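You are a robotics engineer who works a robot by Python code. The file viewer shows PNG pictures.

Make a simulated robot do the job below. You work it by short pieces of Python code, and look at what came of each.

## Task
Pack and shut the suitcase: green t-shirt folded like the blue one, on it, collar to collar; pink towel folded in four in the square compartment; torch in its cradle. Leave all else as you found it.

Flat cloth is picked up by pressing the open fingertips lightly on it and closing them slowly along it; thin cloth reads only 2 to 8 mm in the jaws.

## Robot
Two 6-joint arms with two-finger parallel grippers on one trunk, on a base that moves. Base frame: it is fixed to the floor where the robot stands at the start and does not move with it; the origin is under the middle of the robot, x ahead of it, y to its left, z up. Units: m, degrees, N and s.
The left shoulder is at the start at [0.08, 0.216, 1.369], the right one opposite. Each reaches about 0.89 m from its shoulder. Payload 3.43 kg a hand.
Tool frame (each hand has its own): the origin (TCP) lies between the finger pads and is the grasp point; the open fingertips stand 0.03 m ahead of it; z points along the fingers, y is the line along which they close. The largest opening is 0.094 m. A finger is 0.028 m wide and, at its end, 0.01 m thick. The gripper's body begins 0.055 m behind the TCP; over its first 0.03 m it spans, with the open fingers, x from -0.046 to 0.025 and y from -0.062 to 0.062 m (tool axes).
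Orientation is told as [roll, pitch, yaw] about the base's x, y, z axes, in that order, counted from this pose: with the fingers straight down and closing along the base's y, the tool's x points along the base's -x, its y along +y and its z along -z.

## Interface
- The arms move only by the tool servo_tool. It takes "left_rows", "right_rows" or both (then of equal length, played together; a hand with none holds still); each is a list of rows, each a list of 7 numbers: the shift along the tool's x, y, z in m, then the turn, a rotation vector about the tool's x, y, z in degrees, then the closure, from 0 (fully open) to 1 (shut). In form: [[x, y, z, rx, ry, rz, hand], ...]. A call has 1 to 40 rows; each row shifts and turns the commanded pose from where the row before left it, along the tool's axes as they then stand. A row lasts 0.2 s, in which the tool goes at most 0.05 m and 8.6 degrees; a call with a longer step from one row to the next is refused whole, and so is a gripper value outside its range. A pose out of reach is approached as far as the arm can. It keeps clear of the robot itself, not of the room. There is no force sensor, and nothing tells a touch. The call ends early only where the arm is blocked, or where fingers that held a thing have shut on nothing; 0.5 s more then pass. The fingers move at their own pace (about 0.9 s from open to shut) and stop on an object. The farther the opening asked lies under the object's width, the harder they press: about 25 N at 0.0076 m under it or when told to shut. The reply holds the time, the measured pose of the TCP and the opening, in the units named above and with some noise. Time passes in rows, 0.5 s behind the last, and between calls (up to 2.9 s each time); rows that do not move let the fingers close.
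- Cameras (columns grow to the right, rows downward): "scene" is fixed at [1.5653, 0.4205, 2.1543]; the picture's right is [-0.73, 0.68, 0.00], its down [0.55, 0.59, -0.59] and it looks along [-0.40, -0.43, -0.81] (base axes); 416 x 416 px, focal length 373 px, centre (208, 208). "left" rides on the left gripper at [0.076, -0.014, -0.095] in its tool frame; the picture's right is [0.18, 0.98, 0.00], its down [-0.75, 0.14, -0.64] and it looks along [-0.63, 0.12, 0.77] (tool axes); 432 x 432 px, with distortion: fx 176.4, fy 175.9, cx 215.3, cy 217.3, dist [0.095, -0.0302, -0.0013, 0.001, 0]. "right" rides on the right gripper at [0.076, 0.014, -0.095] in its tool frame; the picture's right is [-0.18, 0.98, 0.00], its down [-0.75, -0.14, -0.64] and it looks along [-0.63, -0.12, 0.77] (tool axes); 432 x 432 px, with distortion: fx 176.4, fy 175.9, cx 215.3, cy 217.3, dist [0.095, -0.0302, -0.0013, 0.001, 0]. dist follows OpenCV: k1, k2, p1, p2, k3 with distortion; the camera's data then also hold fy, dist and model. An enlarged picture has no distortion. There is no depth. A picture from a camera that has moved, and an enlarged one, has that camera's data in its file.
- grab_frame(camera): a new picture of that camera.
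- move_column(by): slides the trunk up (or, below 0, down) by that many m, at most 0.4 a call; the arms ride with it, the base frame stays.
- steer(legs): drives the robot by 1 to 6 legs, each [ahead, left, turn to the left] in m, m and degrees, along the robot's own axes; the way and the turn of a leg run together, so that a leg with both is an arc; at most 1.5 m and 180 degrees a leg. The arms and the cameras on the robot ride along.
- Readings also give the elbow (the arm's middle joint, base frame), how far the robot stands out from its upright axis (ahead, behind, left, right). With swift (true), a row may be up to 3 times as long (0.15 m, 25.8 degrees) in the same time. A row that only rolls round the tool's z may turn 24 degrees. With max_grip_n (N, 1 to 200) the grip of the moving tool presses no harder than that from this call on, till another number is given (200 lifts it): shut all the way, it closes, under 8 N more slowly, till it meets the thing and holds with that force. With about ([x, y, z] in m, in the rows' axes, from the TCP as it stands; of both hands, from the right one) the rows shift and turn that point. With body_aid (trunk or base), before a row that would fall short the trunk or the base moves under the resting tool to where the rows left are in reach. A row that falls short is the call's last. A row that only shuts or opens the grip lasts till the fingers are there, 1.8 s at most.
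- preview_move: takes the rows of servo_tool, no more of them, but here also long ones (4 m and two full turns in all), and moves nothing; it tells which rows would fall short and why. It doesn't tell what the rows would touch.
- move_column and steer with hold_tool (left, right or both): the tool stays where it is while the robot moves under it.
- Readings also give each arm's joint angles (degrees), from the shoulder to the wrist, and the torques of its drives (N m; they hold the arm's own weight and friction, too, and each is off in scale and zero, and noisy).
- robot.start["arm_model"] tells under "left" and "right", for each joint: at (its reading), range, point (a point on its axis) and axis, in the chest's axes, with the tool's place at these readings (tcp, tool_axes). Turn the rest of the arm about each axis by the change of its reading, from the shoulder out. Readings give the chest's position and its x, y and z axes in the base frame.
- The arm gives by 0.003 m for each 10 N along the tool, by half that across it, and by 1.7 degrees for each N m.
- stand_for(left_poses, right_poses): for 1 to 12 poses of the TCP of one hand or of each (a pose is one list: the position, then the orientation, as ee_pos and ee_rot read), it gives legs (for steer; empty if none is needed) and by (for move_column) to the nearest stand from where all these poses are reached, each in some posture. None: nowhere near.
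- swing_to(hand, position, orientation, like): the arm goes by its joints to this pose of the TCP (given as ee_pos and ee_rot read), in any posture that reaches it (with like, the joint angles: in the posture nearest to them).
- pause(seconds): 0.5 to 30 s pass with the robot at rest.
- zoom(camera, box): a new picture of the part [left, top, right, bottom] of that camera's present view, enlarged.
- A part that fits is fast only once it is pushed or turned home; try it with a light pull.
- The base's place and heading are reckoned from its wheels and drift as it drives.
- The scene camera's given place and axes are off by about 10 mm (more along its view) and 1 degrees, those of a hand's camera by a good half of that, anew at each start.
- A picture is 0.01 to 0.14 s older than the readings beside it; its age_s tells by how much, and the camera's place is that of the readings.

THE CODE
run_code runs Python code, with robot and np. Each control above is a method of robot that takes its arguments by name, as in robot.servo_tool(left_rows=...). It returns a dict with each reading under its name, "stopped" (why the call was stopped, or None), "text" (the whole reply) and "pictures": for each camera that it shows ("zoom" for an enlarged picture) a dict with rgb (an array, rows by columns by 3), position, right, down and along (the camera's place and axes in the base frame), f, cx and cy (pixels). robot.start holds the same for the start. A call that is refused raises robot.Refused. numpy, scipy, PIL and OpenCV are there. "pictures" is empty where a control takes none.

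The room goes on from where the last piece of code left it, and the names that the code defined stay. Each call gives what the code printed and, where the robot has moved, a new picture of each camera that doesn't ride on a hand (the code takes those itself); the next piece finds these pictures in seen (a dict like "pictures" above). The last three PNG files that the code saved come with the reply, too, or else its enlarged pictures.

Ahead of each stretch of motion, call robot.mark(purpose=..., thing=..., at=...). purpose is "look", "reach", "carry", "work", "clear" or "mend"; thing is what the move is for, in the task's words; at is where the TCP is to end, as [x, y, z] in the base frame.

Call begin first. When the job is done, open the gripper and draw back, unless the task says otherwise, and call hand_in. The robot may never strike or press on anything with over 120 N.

Request:
begin()

```text
The code runs in /workdir/runs/start0.
clock: 0.0
left_ee_pos: [0.5867, 0.2949, 0.9655]
left_ee_rot: [0.0, 0.1, 0.0]
left_gripper_width: 0.0939
left_joint angles: [8.9, 29.2, 0.0, 85.7, 0.0, -115.0, -8.9]
left_joint torques: [-0.76, 17.76, -0.56, 6.79, -0.03, 0.08, -0.15]
left_elbow: [0.287, 0.248, 1.071]
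right_ee_pos: [0.49, -0.1788, 0.9074]
right_ee_rot: [0.0, 0.0, 0.0]
right_gripper_width: 0.0939
right_joint angles: [-5.1, 11.0, 0.0, 102.5, 0.0, -113.5, 5.2]
right_joint torques: [0.48, 12.14, 1.15, 6.84, -0.08, -0.06, -0.26]
right_elbow: [0.185, -0.206, 1.02]
trunk travel left (down, up): [-0.7, 0.14]
robot x, y, heading: [-0.0024, 0.0006, -0.0]
stands out: [0.63, 0.33, 0.36, 0.3]
chest position: [0.0003, -0.0, 1.3686]
chest axes: [[1.0, 0.0, -0.0003], [0.0, 1.0, 0.0], [0.0003, 0.0, 1.0]]
at 0 s; pictures: scene
```

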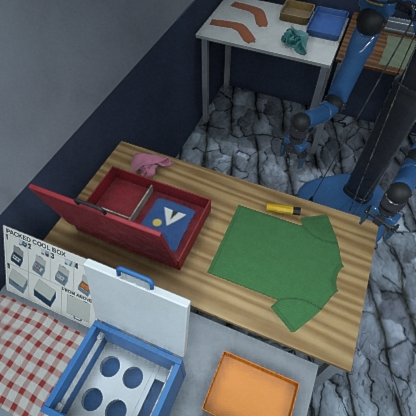

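```python
from PIL import Image
import json
def save(p,name,scale=1):
    im=Image.fromarray(np.asarray(p['rgb']).astype(np.uint8))
    if scale!=1: im=im.resize((int(im.width*scale),int(im.height*scale)),Image.LANCZOS)
    im.save(name)
print(robot.start.keys())
print(robot.start['text'])
print({k:v for k,v in robot.start['pictures']['scene'].items() if k!='rgb'})
print(robot.start['arm_model'])
z1=robot.zoom(camera='scene',box=[20,130,230,340])
print(z1['text'])
p=z1['pictures']['zoom']; print({k:v for k,v in p.items() if k!='rgb'}, p['rgb'].shape)
save(p,'z1.png',2)
z2=robot.zoom(camera='scene',box=[190,170,370,350])
save(z2['pictures']['zoom'],'z2.png',2)
l=robot.grab_frame(camera='left'); r=robot.grab_frame(camera='right')
im=np.concatenate([l['pictures']['left']['rgb'],r['pictures']['right']['rgb']],1)
save({'rgb':im},'lr.png',1.8)
```

```text
dict_keys(['stopped', 'text', 'clock', 'left_ee_pos', 'left_ee_rot', 'left_gripper_width', 'left_joint angles', 'left_joint torques', 'left_elbow', 'right_ee_pos', 'right_ee_rot', 'right_gripper_width', 'right_joint angles', 'right_joint torques', 'right_elbow', 'trunk travel left (down, up)', 'robot x, y, heading', 'stands out', 'chest position', 'chest axes', 'pictures', 'arm_model'])
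clock: 0.0
left_ee_pos: [0.5867, 0.2949, 0.9655]
left_ee_rot: [0.0, 0.1, 0.0]
left_gripper_width: 0.0939
left_joint angles: [8.9, 29.2, 0.0, 85.7, 0.0, -115.0, -8.9]
left_joint torques: [-0.76, 17.76, -0.56, 6.79, -0.03, 0.08, -0.15]
left_elbow: [0.287, 0.248, 1.071]
right_ee_pos: [0.49, -0.1788, 0.9074]
right_ee_rot: [0.0, 0.0, 0.0]
right_gripper_width: 0.0939
right_joint angles: [-5.1, 11.0, 0.0, 102.5, 0.0, -113.5, 5.2]
right_joint torques: [0.48, 12.14, 1.15, 6.84, -0.08, -0.06, -0.26]
right_elbow: [0.185, -0.206, 1.02]
trunk travel left (down, up): [-0.7, 0.14]
robot x, y, heading: [-0.0024, 0.0006, -0.0]
stands out: [0.63, 0.33, 0.36, 0.3]
chest position: [0.0003, -0.0, 1.3686]
chest axes: [[1.0, 0.0, -0.0003], [0.0, 1.0, 0.0], [0.0003, 0.0, 1.0]]
{'position': array([1.5653, 0.4205, 2.1543]), 'right': array([-0.7347,  0.6784,  0.    ]), 'down': array([ 0.5479,  0.5934, -0.5896]), 'along': array([-0.4   , -0.4332, -0.8077]), 'f': 373.1, 'cx': 208.0, 'cy': 208.0, 'age_s': 0.049}
{'left': {'at': [8.89, 29.22, 0.0, 85.72, -0.01, -114.98, -8.92], 'range': [[-107.0, 107.0], [-66.0, 124.0], [0.0, 0.0], [2.0, 147.0], [-164.0, 164.0], [-115.0, 115.0], [-172.0, 172.0]], 'point': [[0.0796, 0.2156, 0.1021], [0.0797, 0.2156, 0.0002], [0.1321, 0.2238, -0.0946], [0.2865, 0.2479, -0.298], [0.3929, 0.2646, -0.2886], [0.5864, 0.2948, -0.1975], [0.5863, 0.2948, -0.2675]], 'axis': [[-0.0003, 0.0, 1.0], [0.1545, -0.988, 0.0], [0.0, 0.0, 0.0], [0.1545, -0.988, 0.0], [-0.8958, -0.1401, -0.4219], [0.1546, -0.988, -0.0002], [0.0005, -0.0001, 1.0]], 'slides': [False, False, False, False, False, False, False], 'tcp': [0.5862, 0.2948, -0.4025], 'tool_axes': [[-1.0, 0.0004, 0.0005], [0.0004, 1.0, 0.0001], [-0.0005, 0.0001, -1.0]]}, 'right': {'at': [-5.15, 10.97, 0.0, 102.54, -0.02, -113.46, 5.16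], 'range': [[-107.0, 107.0], [-66.0, 124.0], [0.0, 0.0], [2.0, 147.0], [-164.0, 164.0], [-115.0, 115.0], [-172.0, 172.0]], 'point': [[0.0796, -0.2157, 0.1021], [0.0797, -0.2157, 0.0002], [0.1003, -0.2138, -0.1065], [0.1846, -0.2062, -0.3485], [0.2921, -0.1965, -0.3419], [0.4893, -0.1788, -0.2557], [0.4894, -0.1788, -0.3257]], 'axis': [[0.0003, 0.0, -1.0], [0.0897, -0.996, 0.0], [0.0, 0.0, 0.0], [0.0897, -0.996, 0.0], [0.9132, 0.0822, 0.3991], [0.0896, -0.996, 0.0003], [0.0011, -0.0002, -1.0]], 'slides': [False, False, False, False, False, False, False], 'tcp': [0.4895, -0.1788, -0.4607], 'tool_axes': [[-1.0, 0.0003, -0.0011], [0.0003, 1.0, -0.0002], [0.0011, -0.0002, -1.0]]}}
1.98 times; it has an f, cx and cy of its own
{'position': array([1.5653, 0.4205, 2.1543]), 'right': array([-0.7347,  0.6784,  0.    ]), 'down': array([ 0.5479,  0.5934, -0.5896]), 'along': array([-0.4   , -0.4332, -0.8077]), 'f': 739.1, 'cx': 372.4, 'cy': 154.5, 'age_s': 0.049} (416, 416, 3)
at 0 s; pictures: z1.png, z2.png, lr.png
```

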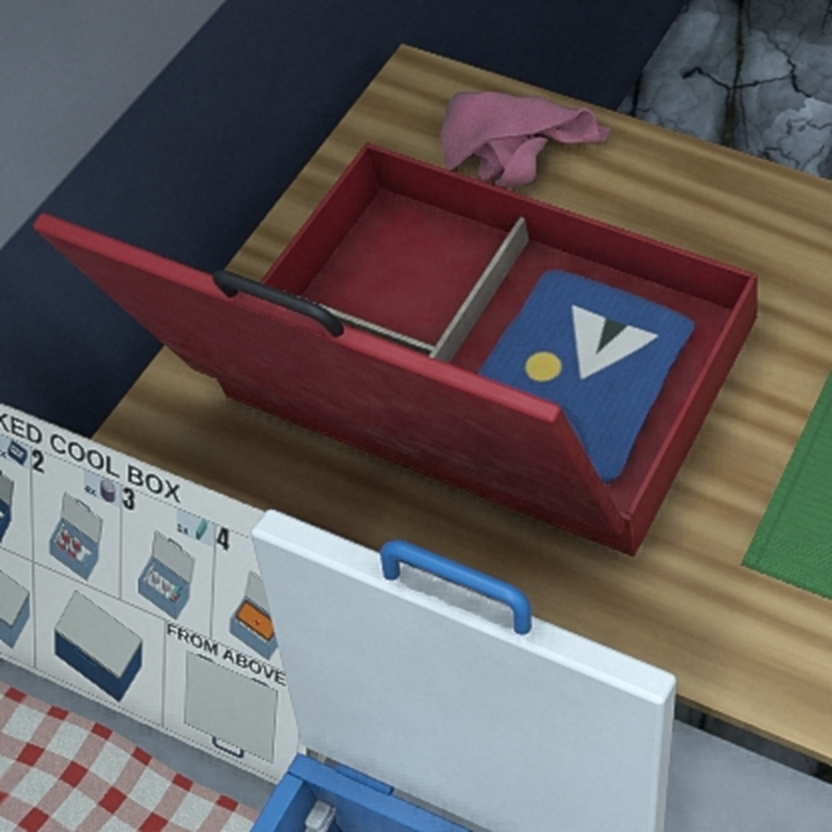

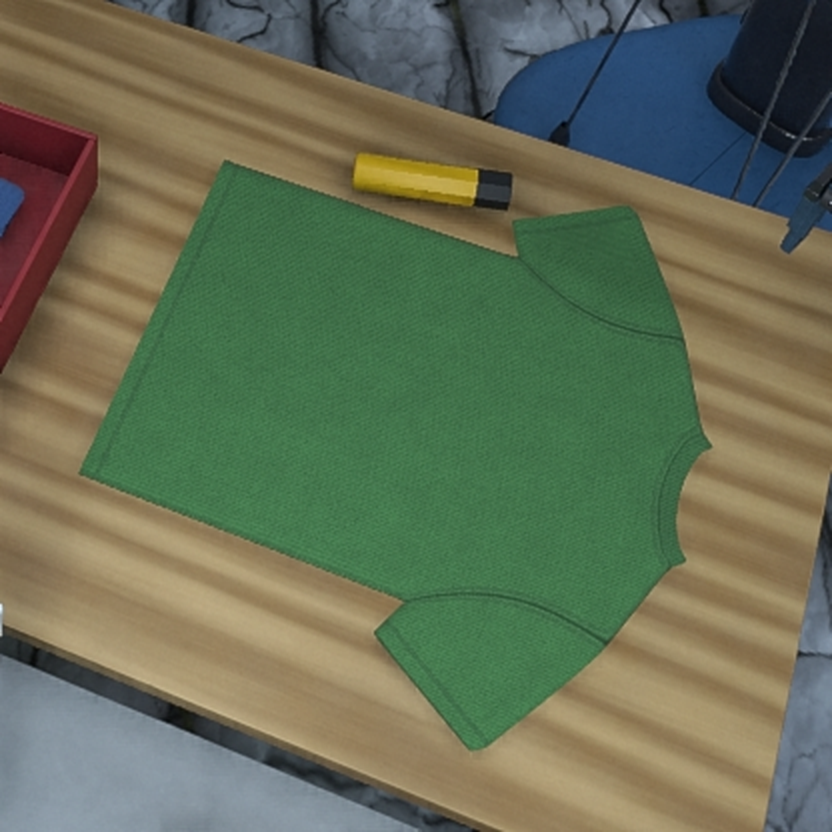

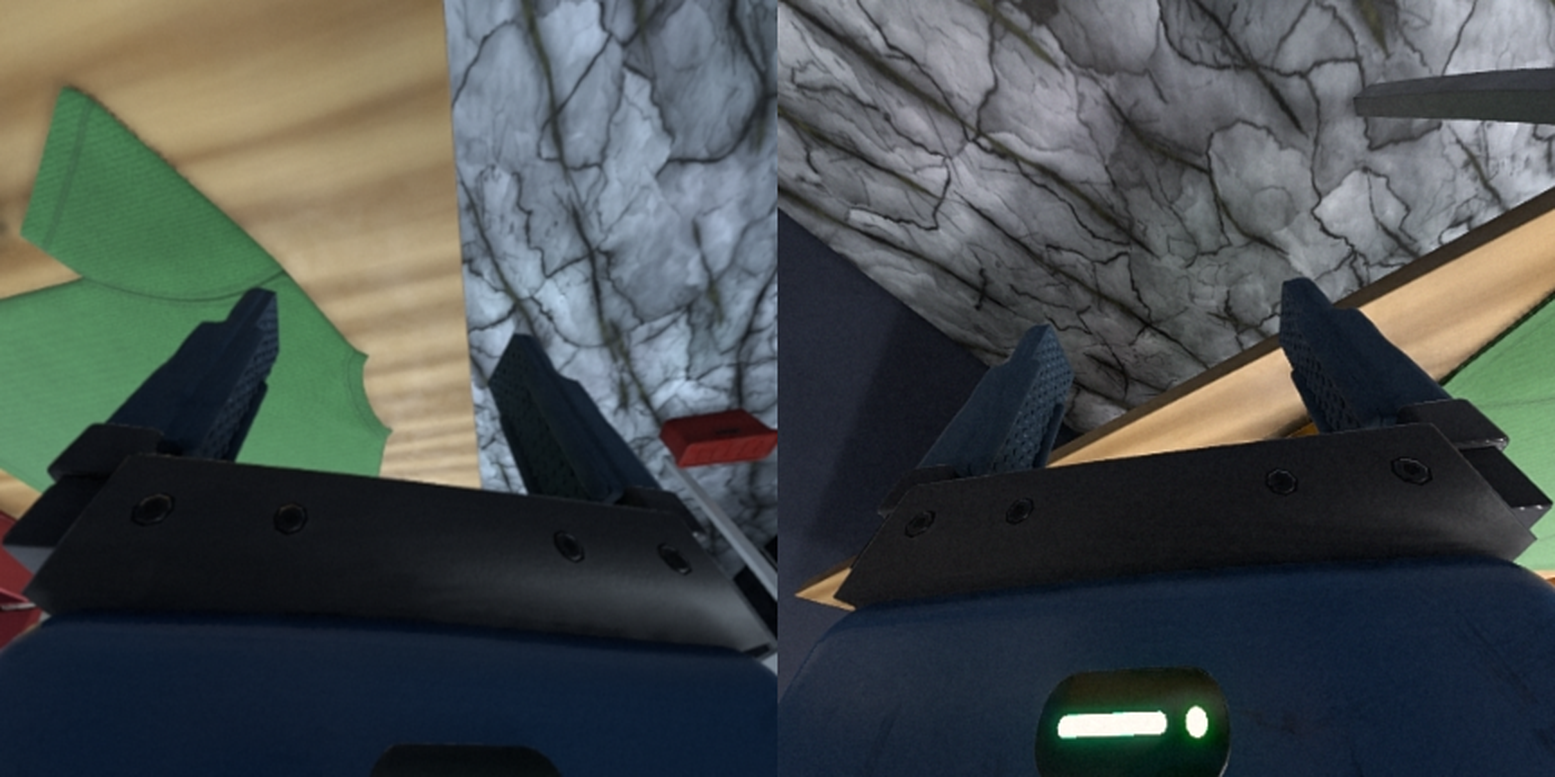

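```python
import cv2
def cam(p): return {k:v for k,v in p.items() if k!='rgb'}
def ray(p,u,v):
    if p.get('dist') is not None:
        K=np.array([[p['f'],0,p['cx']],[0,p.get('fy',p['f']),p['cy']],[0,0,1.]])
        x,y=cv2.undistortPoints(np.array([[[u,v]]],float),K,np.array(p['dist'],float))[0,0]
    else:
        x=(u-p['cx'])/p['f']; y=(v-p['cy'])/p['f']
    d=x*np.array(p['right'])+y*np.array(p['down'])+np.array(p['along'])
    return np.array(p['position'],float),d/np.linalg.norm(d)
def onz(p,u,v,z):
    o,d=ray(p,u,v); return o+d*(z-o[2])/d[2]
def proj(p,X):
    X=np.atleast_2d(X).astype(float)-np.array(p['position'])
    c=np.stack([X@np.array(p['right']),X@np.array(p['down']),X@np.array(p['along'])],1)
    if p.get('dist') is not None:
        K=np.array([[p['f'],0,p['cx']],[0,p.get('fy',p['f']),p['cy']],[0,0,1.]])
        return cv2.projectPoints(c,np.zeros(3),np.zeros(3),K,np.array(p['dist'],float))[0][:,0]
    return np.stack([c[:,0]/c[:,2]*p['f']+p['cx'],c[:,1]/c[:,2]*p['f']+p['cy']],1)
def tri(rays):
    A=np.zeros((3,3));b=np.zeros(3)
    for o,d in rays:
        M=np.eye(3)-np.outer(d,d);A+=M;b+=M@o
    X=np.linalg.solve(A,b)
    return X,[float(np.linalg.norm(np.cross(X-o,d))) for o,d in rays]
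def zoom(c,box,name=None,s=2):
    p=robot.zoom(camera=c,box=box)['pictures']['zoom']
    if name: save(p,name,s)
    return p
def grab(c,name=None,s=2):
    p=robot.grab_frame(camera=c)['pictures'][c]
    if name: save(p,name,s)
    return p
L0=l['pictures']['left'];R0=r['pictures']['right']
print(cam(L0));print(cam(R0))
Z1=z1['pictures']['zoom'];Z2=z2['pictures']['zoom']
for nm,a,b in [('sleeve out',(478,750),(67,87)),('sleeve in',(375,633),(22,233)),('collarF',(686,562),(367,355)),('collarN',(712,446),(391,431)),('seam',(608,642),(286,270))]:
    print(nm,tri([ray(Z2,a[0]/2,a[1]/2),ray(L0,b[0]/1.8,b[1]/1.8)]))
Z3=zoom('scene',[135,185,210,260],'z3.png')
Z4=zoom('scene',[115,135,185,205],'z4.png')
Z5=zoom('scene',[55,165,155,265],'z5.png')
```

```text
{'position': array([0.5105, 0.281 , 1.0594]), 'right': array([-0.1842,  0.9829,  0.0013]), 'down': array([0.7541, 0.1405, 0.6416]), 'along': array([ 0.6303,  0.1192, -0.7671]), 'f': 176.4, 'cx': 215.3, 'cy': 217.3, 'fy': 175.9, 'dist': array([ 0.095 , -0.0302, -0.0013,  0.001 ,  0.    ]), 'model': 'radial', 'age_s': 0.044}
{'position': array([ 0.4139, -0.1655,  1.0028]), 'right': array([0.1841, 0.9829, 0.0012]), 'down': array([ 0.7532, -0.1418,  0.6424]), 'along': array([ 0.6315, -0.1173, -0.7664]), 'f': 176.4, 'cx': 215.3, 'cy': 217.3, 'fy': 175.9, 'dist': array([ 0.095 , -0.0302, -0.0013,  0.001 ,  0.    ]), 'model': 'radial', 'age_s': 0.031}
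sleeve out (array([0.7367434 , 0.14092428, 0.56454454]), [0.2505122067584313, 0.25051220675843133])
sleeve in (array([0.80808034, 0.02261365, 0.58575575]), [0.18190894671387156, 0.18190894671387187])
collarF (array([0.74328029, 0.31044701, 0.70581496]), [0.012802670283044059, 0.012802670283043997])
collarN (array([0.72438858, 0.30544058, 0.8593323 ]), [0.01881991683961404, 0.01881991683961409])
seam (array([0.73905892, 0.23055219, 0.51575504]), [0.07917908080307412, 0.07917908080307405])
at 0 s; pictures: z3.png, z4.png, z5.png
```

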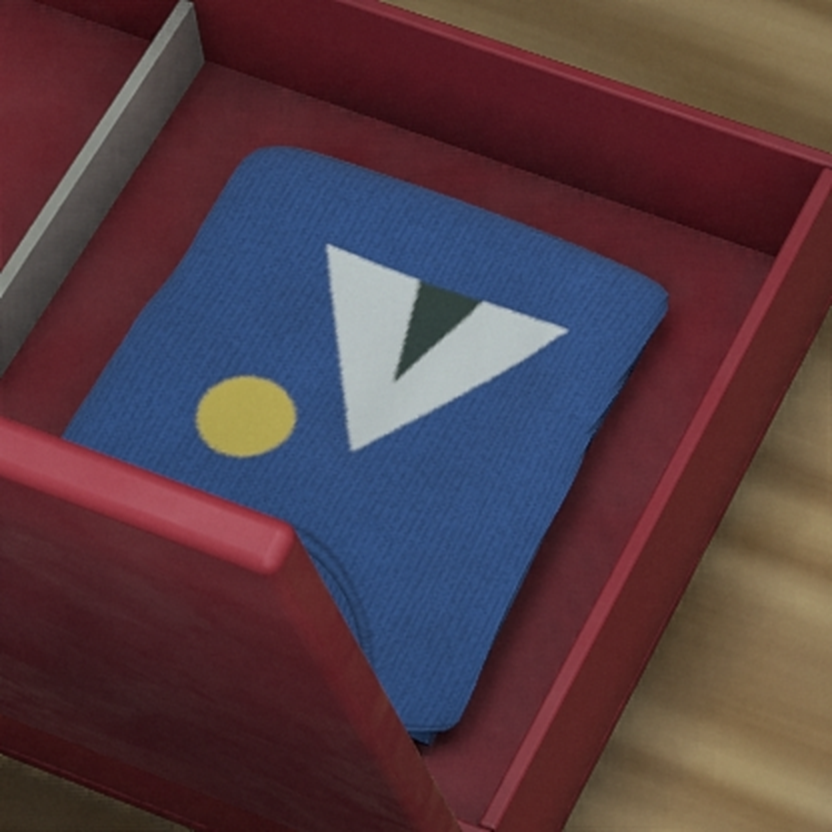

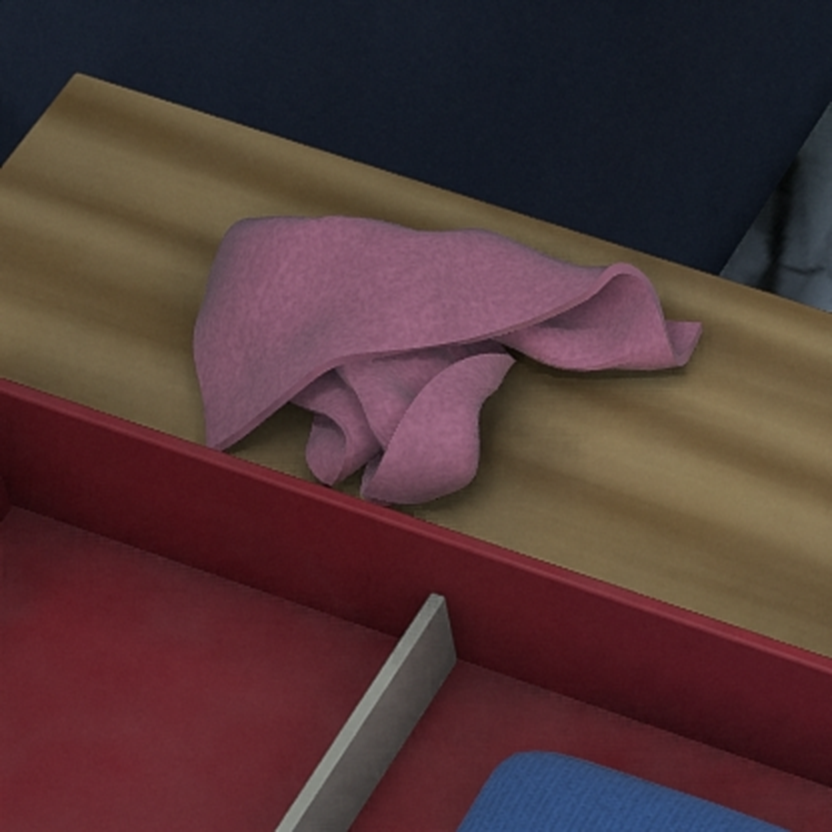

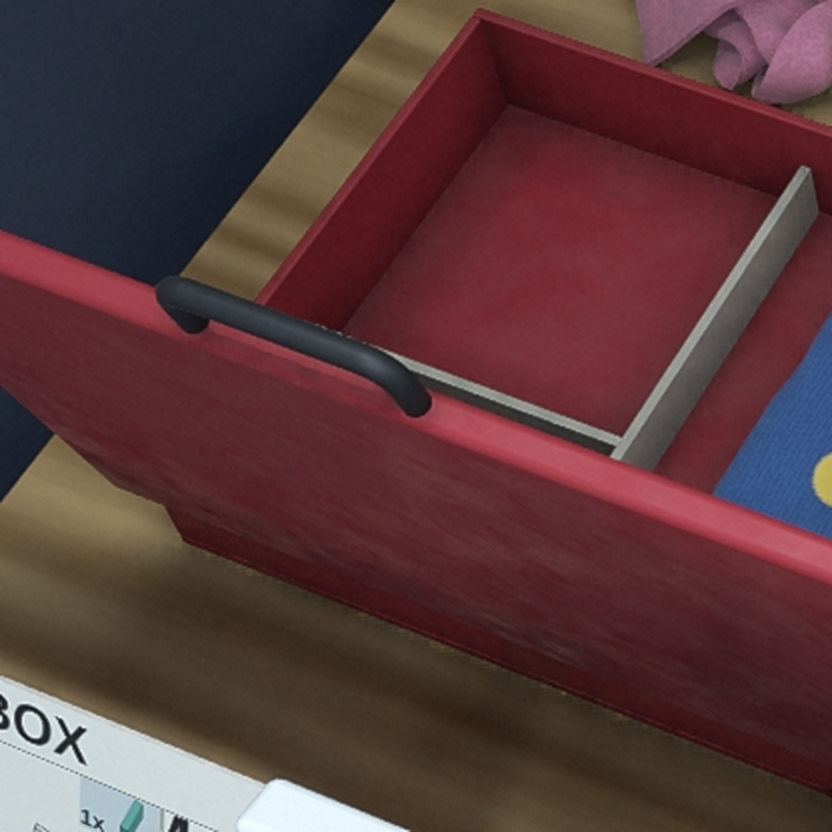

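```python
for nm,a,b in [('sleeve out',(634,206),(67,87)),('sleeve in',(513,221),(22,233)),('collarN',(712,446),(367,355)),('collarF',(686,562),(391,431)),('seam',(682,341),(286,270)),('armpit',(519,258),(80,277))]:
    print(nm,tri([ray(Z2,a[0]/2,a[1]/2),ray(L0,b[0]/1.8,b[1]/1.8)]))
S0=grab('scene','s0.png',3)
LZ=zoom('left',[0,20,260,280],'lz.png')
RZ=zoom('right',[230,90,432,292],'rz.png')
```

```text
sleeve out (array([0.53323723, 0.08618963, 0.79387603]), [0.009334547595869401, 0.009334547595869503])
sleeve in (array([0.62971483, 0.01669298, 0.78992999]), [0.008924860331014368, 0.008924860331014346])
collarN (array([0.68612609, 0.28694653, 0.79544172]), [0.006581883797576548, 0.006581883797576551])
collarF (array([0.79119674, 0.33360233, 0.79356589]), [0.004582099261665111, 0.004582099261664949])
seam (array([0.61798062, 0.20788649, 0.79280139]), [0.009017084974958555, 0.009017084974958553])
armpit (array([0.65781403, 0.04681805, 0.7907659 ]), [0.007589911613704111, 0.0075899116137040975])
at 0 s; pictures: s0.png, lz.png, rz.png
```

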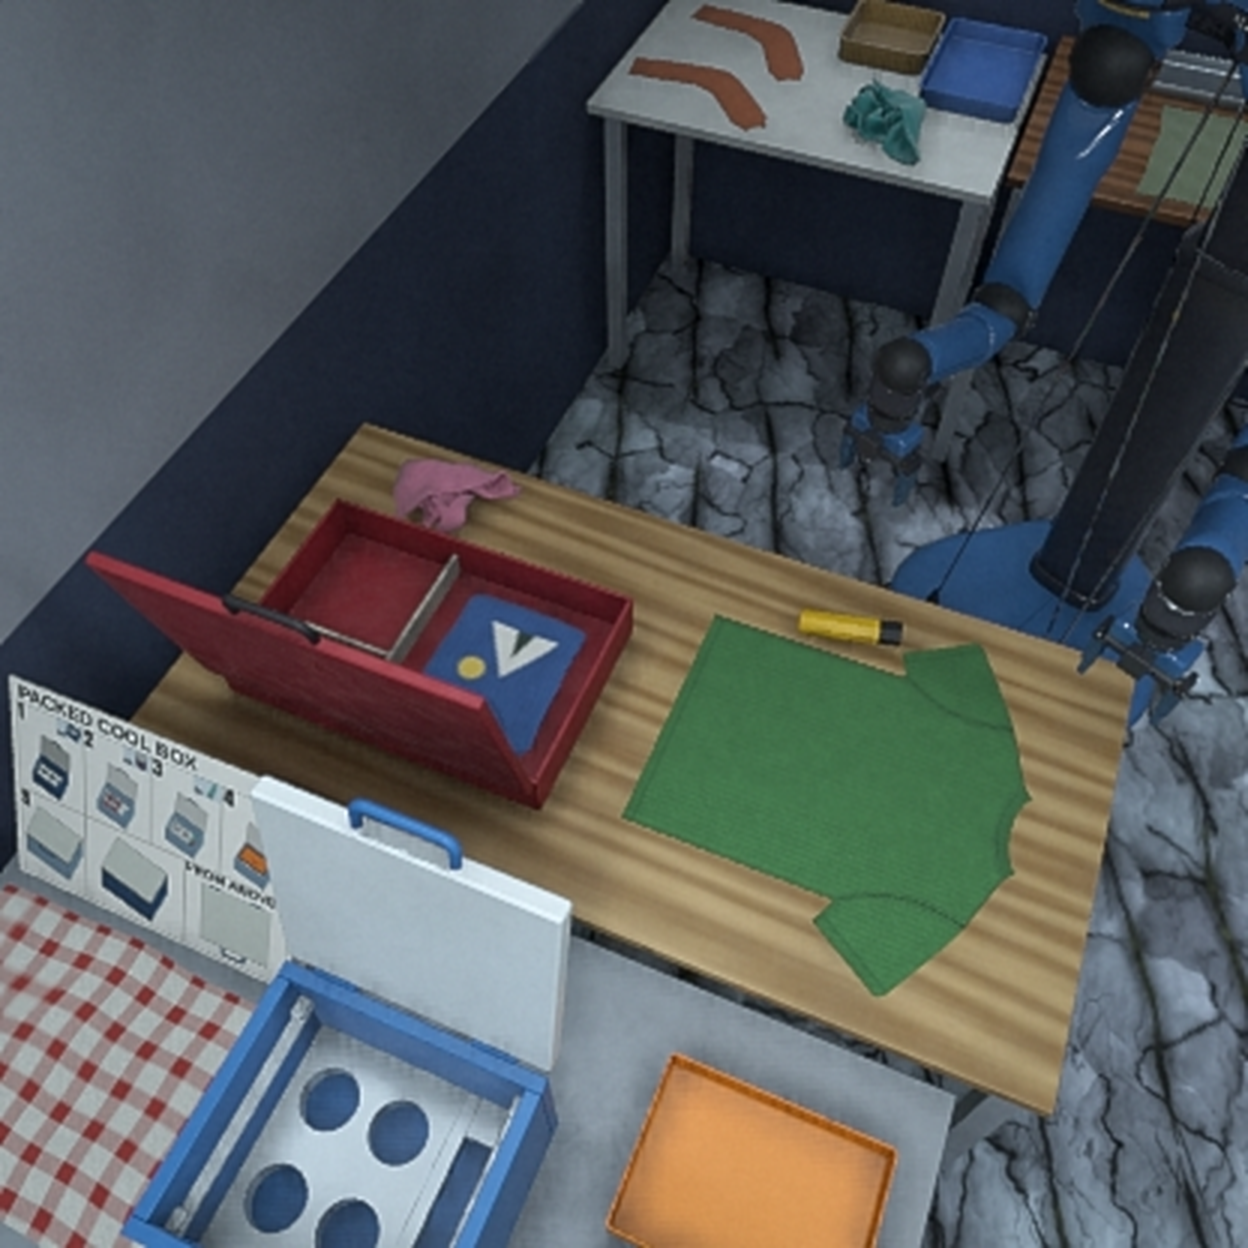

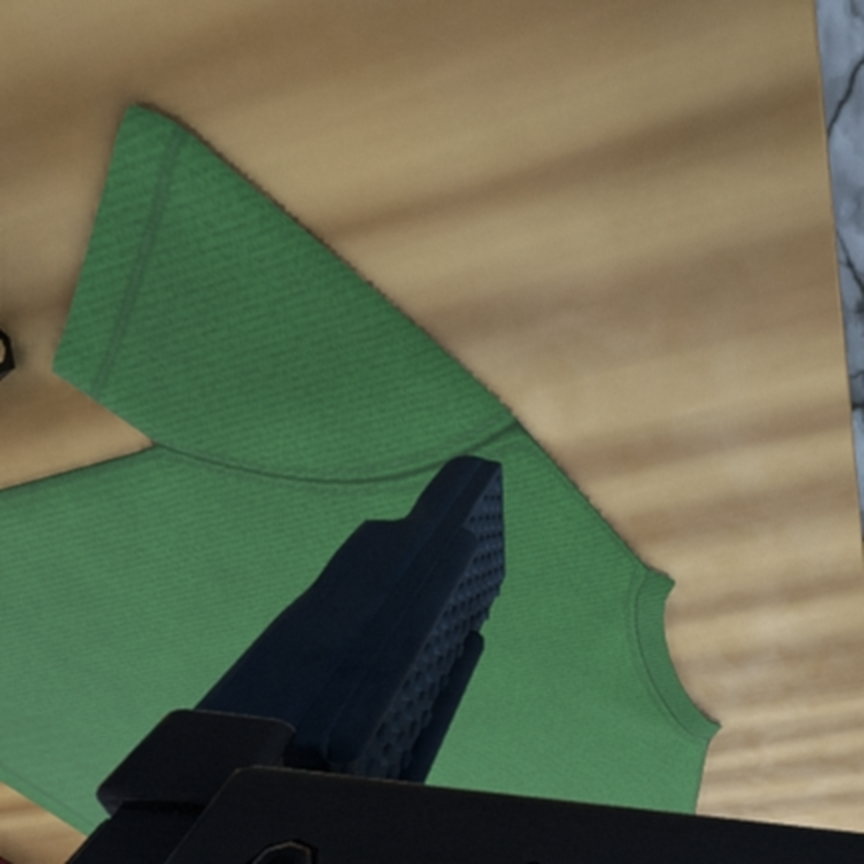

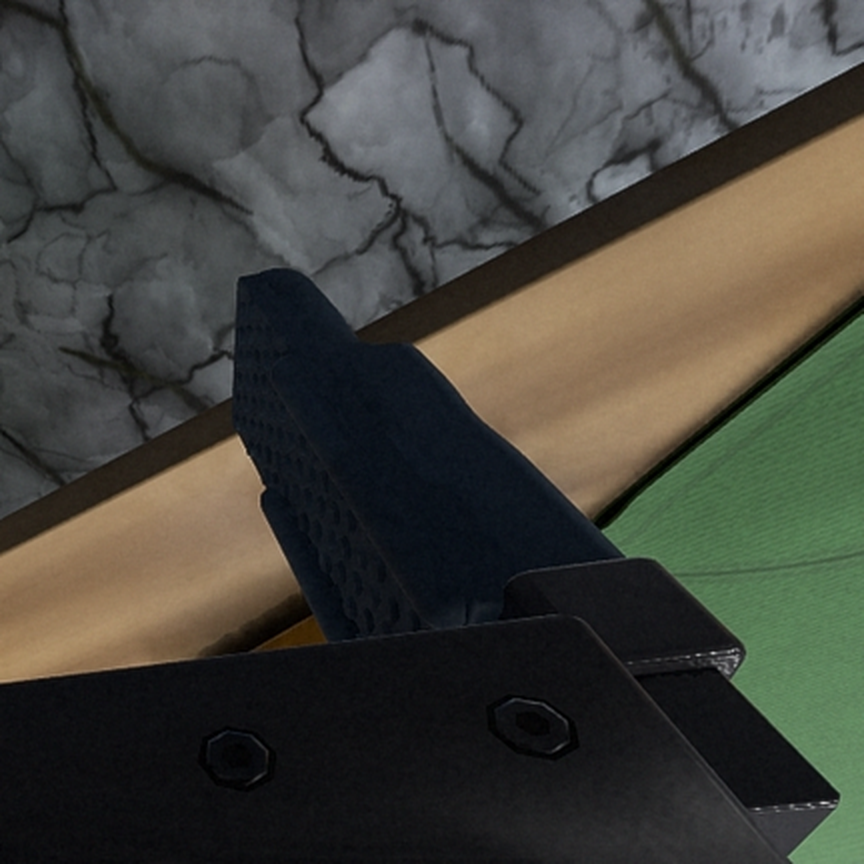

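```python
def hires(box,tile=70):
    ps=[]
    x0,y0,x1,y1=box
    xs=np.arange(x0,x1,tile-4); ys=np.arange(y0,y1,tile-4)
    for x in xs:
        for y in ys:
            xx=min(x,416-tile); yy=min(y,416-tile)
            ps.append(zoom('scene',[int(xx),int(yy),int(xx+tile),int(yy+tile)]))
    return ps
import time
t=time.time()
H0=hires([20,130,390,380],104)
print(len(H0),time.time()-t)
def ortho(ps,z,xr,yr,res=0.001,name=None,grid=0.05,T=None,fix=None):
    # image up = +x (or +u), left = +y (or +v)
    xs=np.arange(xr[1],xr[0],-res); ys=np.arange(yr[1],yr[0],-res)
    Y,X=np.meshgrid(ys,xs)
    P=np.stack([X.ravel(),Y.ravel(),np.full(X.size,z)],1)
    if T is not None: P=T(P)
    out=np.zeros(X.shape+(3,),np.uint8); best=np.full(X.shape,-1.)
    for p in ps:
        if fix: p=fix(p)
        D=P-np.array(p['position'])
        cz=D@np.array(p['along']); a=D@np.array(p['right'])/cz; b=D@np.array(p['down'])/cz
        ok=cz>0.01
        if p.get('dist') is not None:
            k1,k2,p1,p2,k3=p['dist']; r2=a*a+b*b; ok&=r2<3.0
            s=1+k1*r2+k2*r2*r2
            a,b=a*s+2*p1*a*b+p2*(r2+2*a*a), b*s+p1*(r2+2*b*b)+2*p2*a*b
        u=(a*p['f']+p['cx']-0.5).reshape(X.shape).astype(np.float32); v=(b*p.get('fy',p['f'])+p['cy']-0.5).reshape(X.shape).astype(np.float32)
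        h,w=p['rgb'].shape[:2]
        m=np.minimum(np.minimum(u,w-1-u),np.minimum(v,h-1-v)); m[~ok.reshape(X.shape)]=-5
        im=cv2.remap(np.asarray(p['rgb']).astype(np.uint8),u,v,cv2.INTER_CUBIC)
        k=(m>best)&(m>=0); out[k]=im[k]; best[k]=m[k]
    raw=out.copy()
    if grid:
        ov=out.copy()
        for x in np.arange(np.ceil(xr[0]/grid)*grid,xr[1],grid):
            i=int(round((xr[1]-x)/res)); cv2.line(ov,(0,i),(out.shape[1],i),(255,255,255),1)
        for y in np.arange(np.ceil(yr[0]/grid)*grid,yr[1],grid):
            j=int(round((yr[1]-y)/res)); cv2.line(ov,(j,0),(j,out.shape[0]),(255,255,255),1)
        out=cv2.addWeighted(ov,0.25,out,0.75,0)
        for x in np.arange(np.ceil(xr[0]/grid)*grid,xr[1],grid):
            i=int(round((xr[1]-x)/res)); cv2.putText(out,'%.2f'%x,(2,i-2),cv2.FONT_HERSHEY_SIMPLEX,0.4,(255,255,0),1)
        for y in np.arange(np.ceil(yr[0]/grid)*grid,yr[1],grid):
            j=int(round((yr[1]-y)/res)); cv2.putText(out,'%.2f'%y,(j+2,12),cv2.FONT_HERSHEY_SIMPLEX,0.38,(255,255,0),1)
    if name: Image.fromarray(out).save(name)
    return raw
_=ortho(H0,0.79,(0.3,1.65),(-1.1,0.65),0.00125,'o.png',grid=0.1)
for nm,a in [('table nearR',(364,423)),('table nearL',(1135,678)),('table farL',(1052,1115)),('far pt',(575,920)),('right pt',(130,720))]:
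    print(nm,onz(S0,a[0]/3,a[1]/3,0.79))
```

```text
12 2.2658753395080566
table nearR [ 0.92821617 -0.93509742  0.79      ]
table nearL [0.40848375 0.26572418 0.79      ]
table farL [1.00159761 0.53118674 0.79      ]
far pt [ 1.24965431 -0.01269908  0.79      ]
right pt [ 1.51959924 -0.6631515   0.79      ]
at 0 s; pictures: o.png
```

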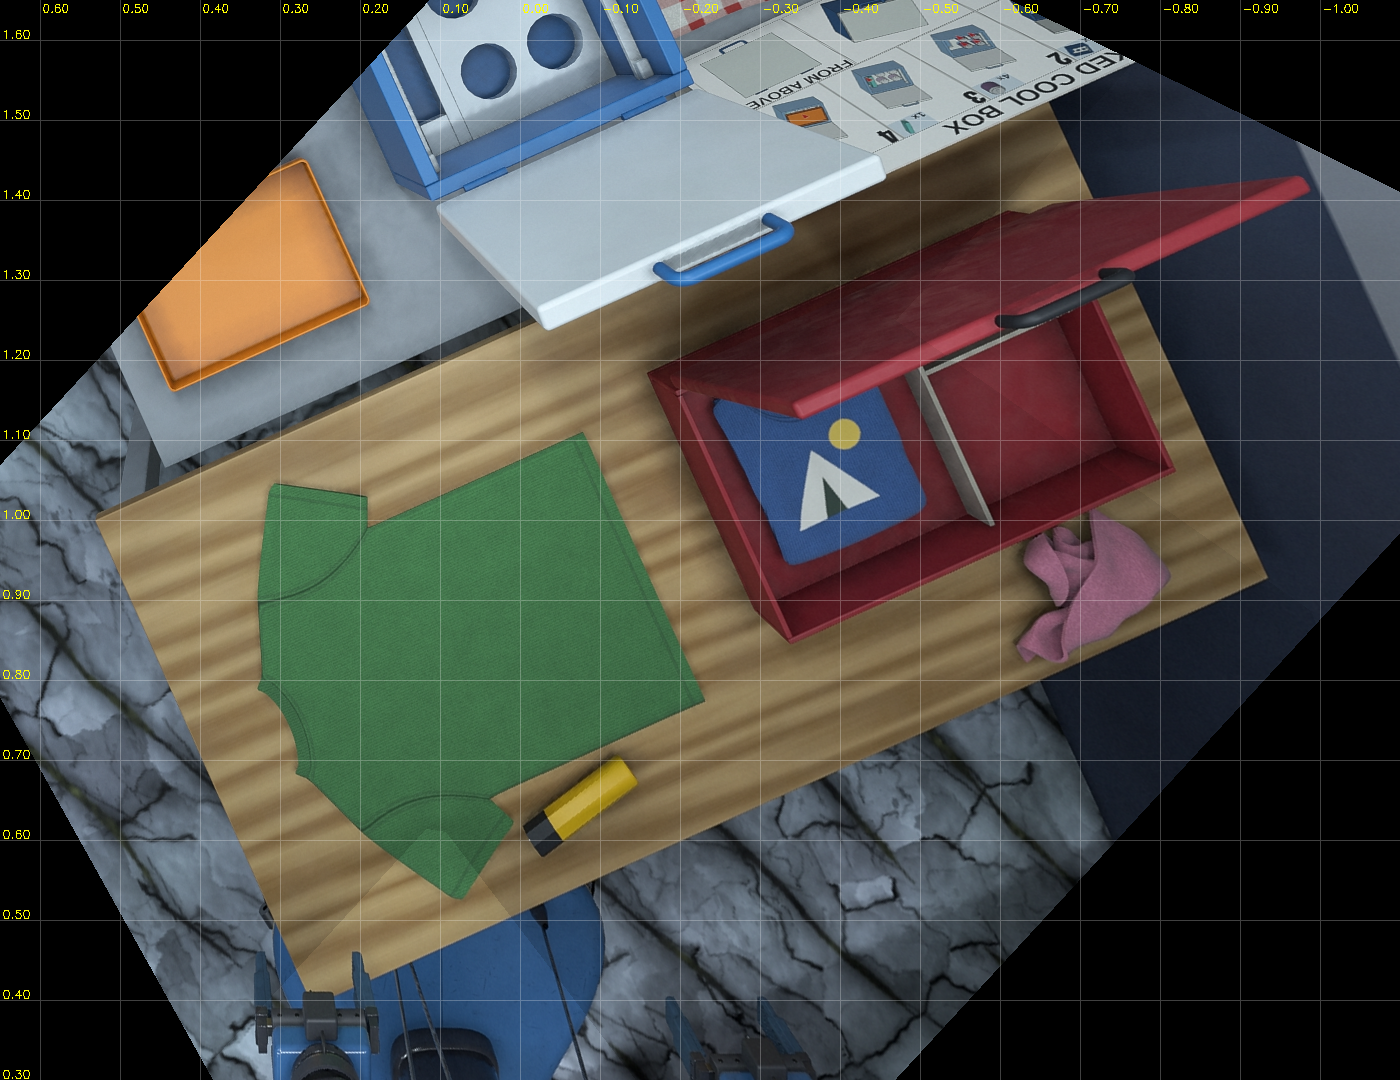

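```python
A=zoom('scene',[276,90,416,230],'a.png',2.4)
B=zoom('scene',[286,0,416,130],'b.png',2.4)
C=zoom('scene',[336,160,416,240],'c.png',2.4)
for z in (0.1,0.15,0.2,0.25,0.3):
    print(z,onz(S0,932/3,597/3,z).round(3),onz(S0,1075/3,570/3,z).round(3),onz(S0,892/3,580/3,z).round(3))
help(robot.stand_for); help(robot.servo_tool); help(robot.preview_move); help(robot.steer)
print([m for m in dir(robot) if not m.startswith('_')])
```

```text
0.1 [-0.028 -0.255  0.1  ] [-0.339 -0.076  0.1  ] [ 0.001 -0.35   0.1  ]
0.15 [ 0.011 -0.238  0.15 ] [-0.293 -0.064  0.15 ] [ 0.039 -0.331  0.15 ]
0.2 [ 0.05  -0.222  0.2  ] [-0.247 -0.052  0.2  ] [ 0.077 -0.312  0.2  ]
0.25 [ 0.088 -0.205  0.25 ] [-0.2  -0.04  0.25] [ 0.115 -0.293  0.25 ]
0.3 [ 0.127 -0.189  0.3  ] [-0.154 -0.028  0.3  ] [ 0.153 -0.275  0.3  ]
Help on function call in module __main__:

call(**given)

Help on function call in module __main__:

call(**given)

Help on function call in module __main__:

call(**given)

Help on function call in module __main__:

call(**given)

['Refused', 'start']
at 0 s; pictures: a.png, b.png, c.png
```

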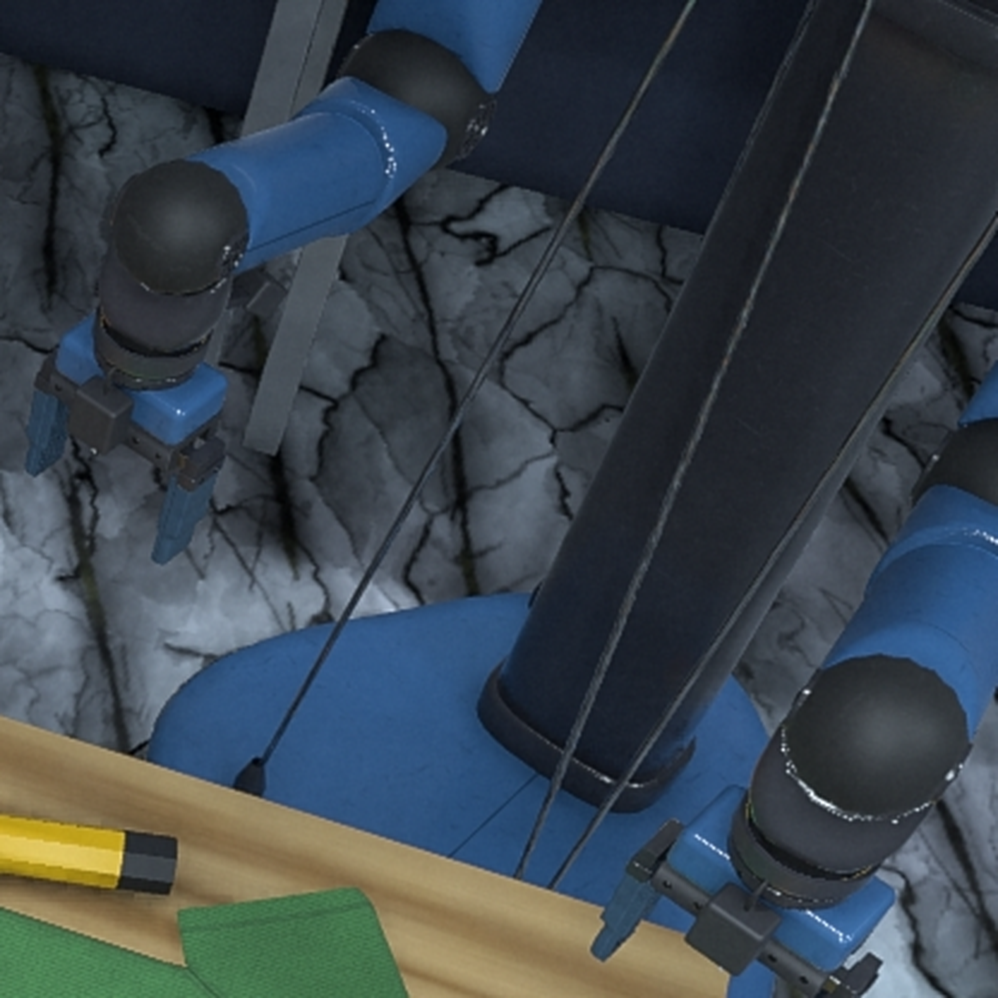

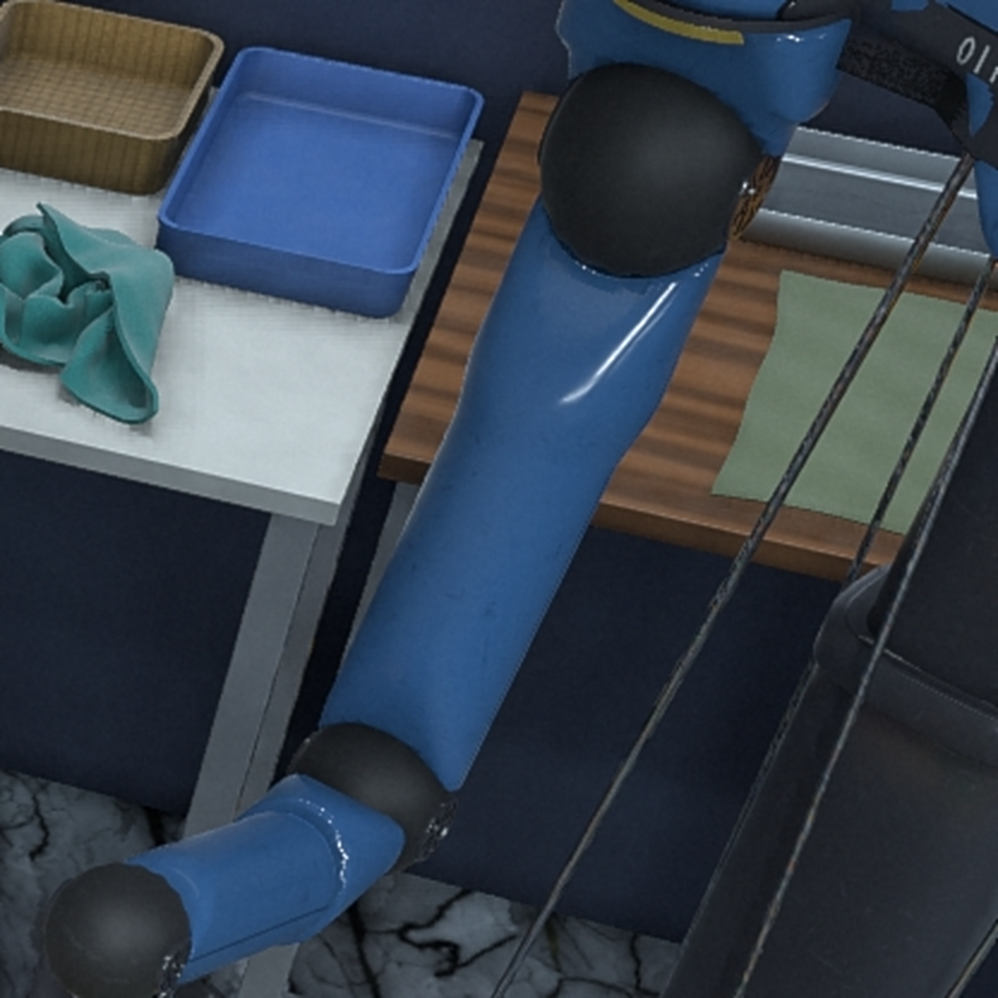

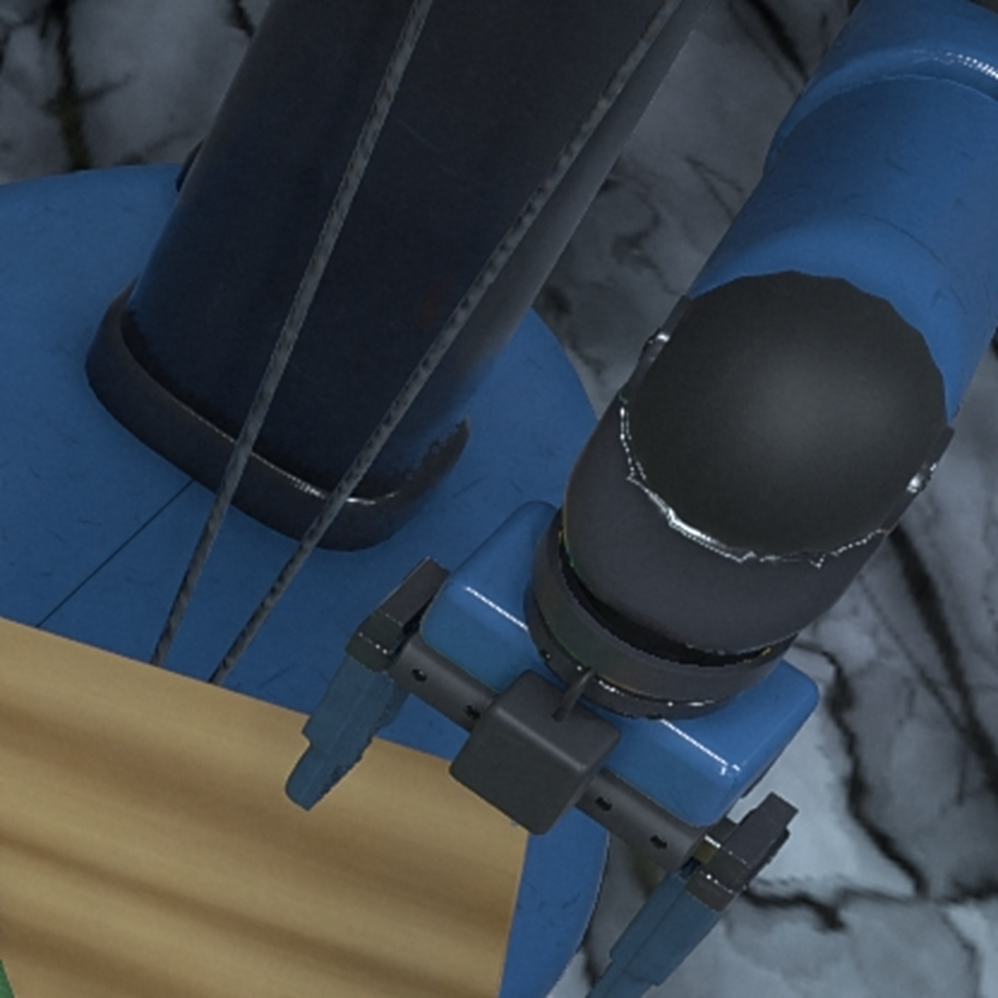

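```python
def ony(p,u,v,y):
    o,d=ray(p,u,v); return o+d*(y-o[1])/d[1]
s=2.4
cabs={'c1':[(262,762),(690,5)],'c2':[(520,875),(866,5)],'c3':[(553,887),(995,235)]}
for k,pts in cabs.items():
    print(k)
    for z in (0.25,0.5,0.79,1.0,1.3):
        print('  z',z,[onz(A,u/s,v/s,z).round(3)[:2] for u,v in pts])
    print('  y0',[ony(A,u/s,v/s,0).round(3) for u,v in pts])
TH=np.radians(23.5)
def toT(P):
    P=np.array(P,float); c,s=np.cos(TH),np.sin(TH)
    return np.stack([P[...,0]*c+P[...,1]*s,-P[...,0]*s+P[...,1]*c,P[...,2]],-1)
def toB(P):
    P=np.array(P,float); c,s=np.cos(TH),np.sin(TH)
    return np.stack([P[...,0]*c-P[...,1]*s,P[...,0]*s+P[...,1]*c,P[...,2]],-1)
print('leg foot',toT(onz(R0,1357/1.8-432,108/1.8,0)))
R0b=grab('right','r0.png',2.4)
L0b=grab('left','l0.png',2.4)
D=zoom('scene',[290,330,370,410],'d.png',2)
```

```text
c1
  z 0.25 [array([ 0.065, -0.207]), array([-1.179, -0.559])]
  z 0.5 [array([ 0.262, -0.125]), array([-0.818, -0.43 ])]
  z 0.79 [array([ 0.49 , -0.029]), array([-0.4  , -0.281])]
  z 1.0 [array([0.656, 0.04 ]), array([-0.098, -0.173])]
  z 1.3 [array([0.892, 0.139]), array([ 0.334, -0.019])]
  y0 [array([0.56 , 0.   , 0.879]), array([0.387, 0.   , 1.337])]
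c2
  z 0.25 [array([-0.001,  0.025]), array([-1.327, -0.422])]
  z 0.5 [array([0.204, 0.077]), array([-0.948, -0.311])]
  z 0.79 [array([0.443, 0.137]), array([-0.507, -0.183])]
  z 1.0 [array([0.616, 0.181]), array([-0.188, -0.09 ])]
  z 1.3 [array([0.862, 0.243]), array([0.268, 0.043])]
  y0 [array([-0.099, -0.   ,  0.132]), array([0.121, 0.   , 1.204])]
c3
  z 0.25 [array([-0.012,  0.052]), array([-1.075, -0.12 ])]
  z 0.5 [array([0.195, 0.1  ]), array([-0.728, -0.049])]
  z 0.79 [array([0.435, 0.156]), array([-0.326,  0.033])]
  z 1.0 [array([0.609, 0.197]), array([-0.035,  0.093])]
  z 1.3 [array([0.858, 0.255]), array([0.381, 0.178])]
  y0 [array([-0.233,  0.   , -0.017]), array([-0.489,  0.   ,  0.673])]
leg foot [0.55916643 0.04318208 0.        ]
at 0 s; pictures: r0.png, l0.png, d.png
```

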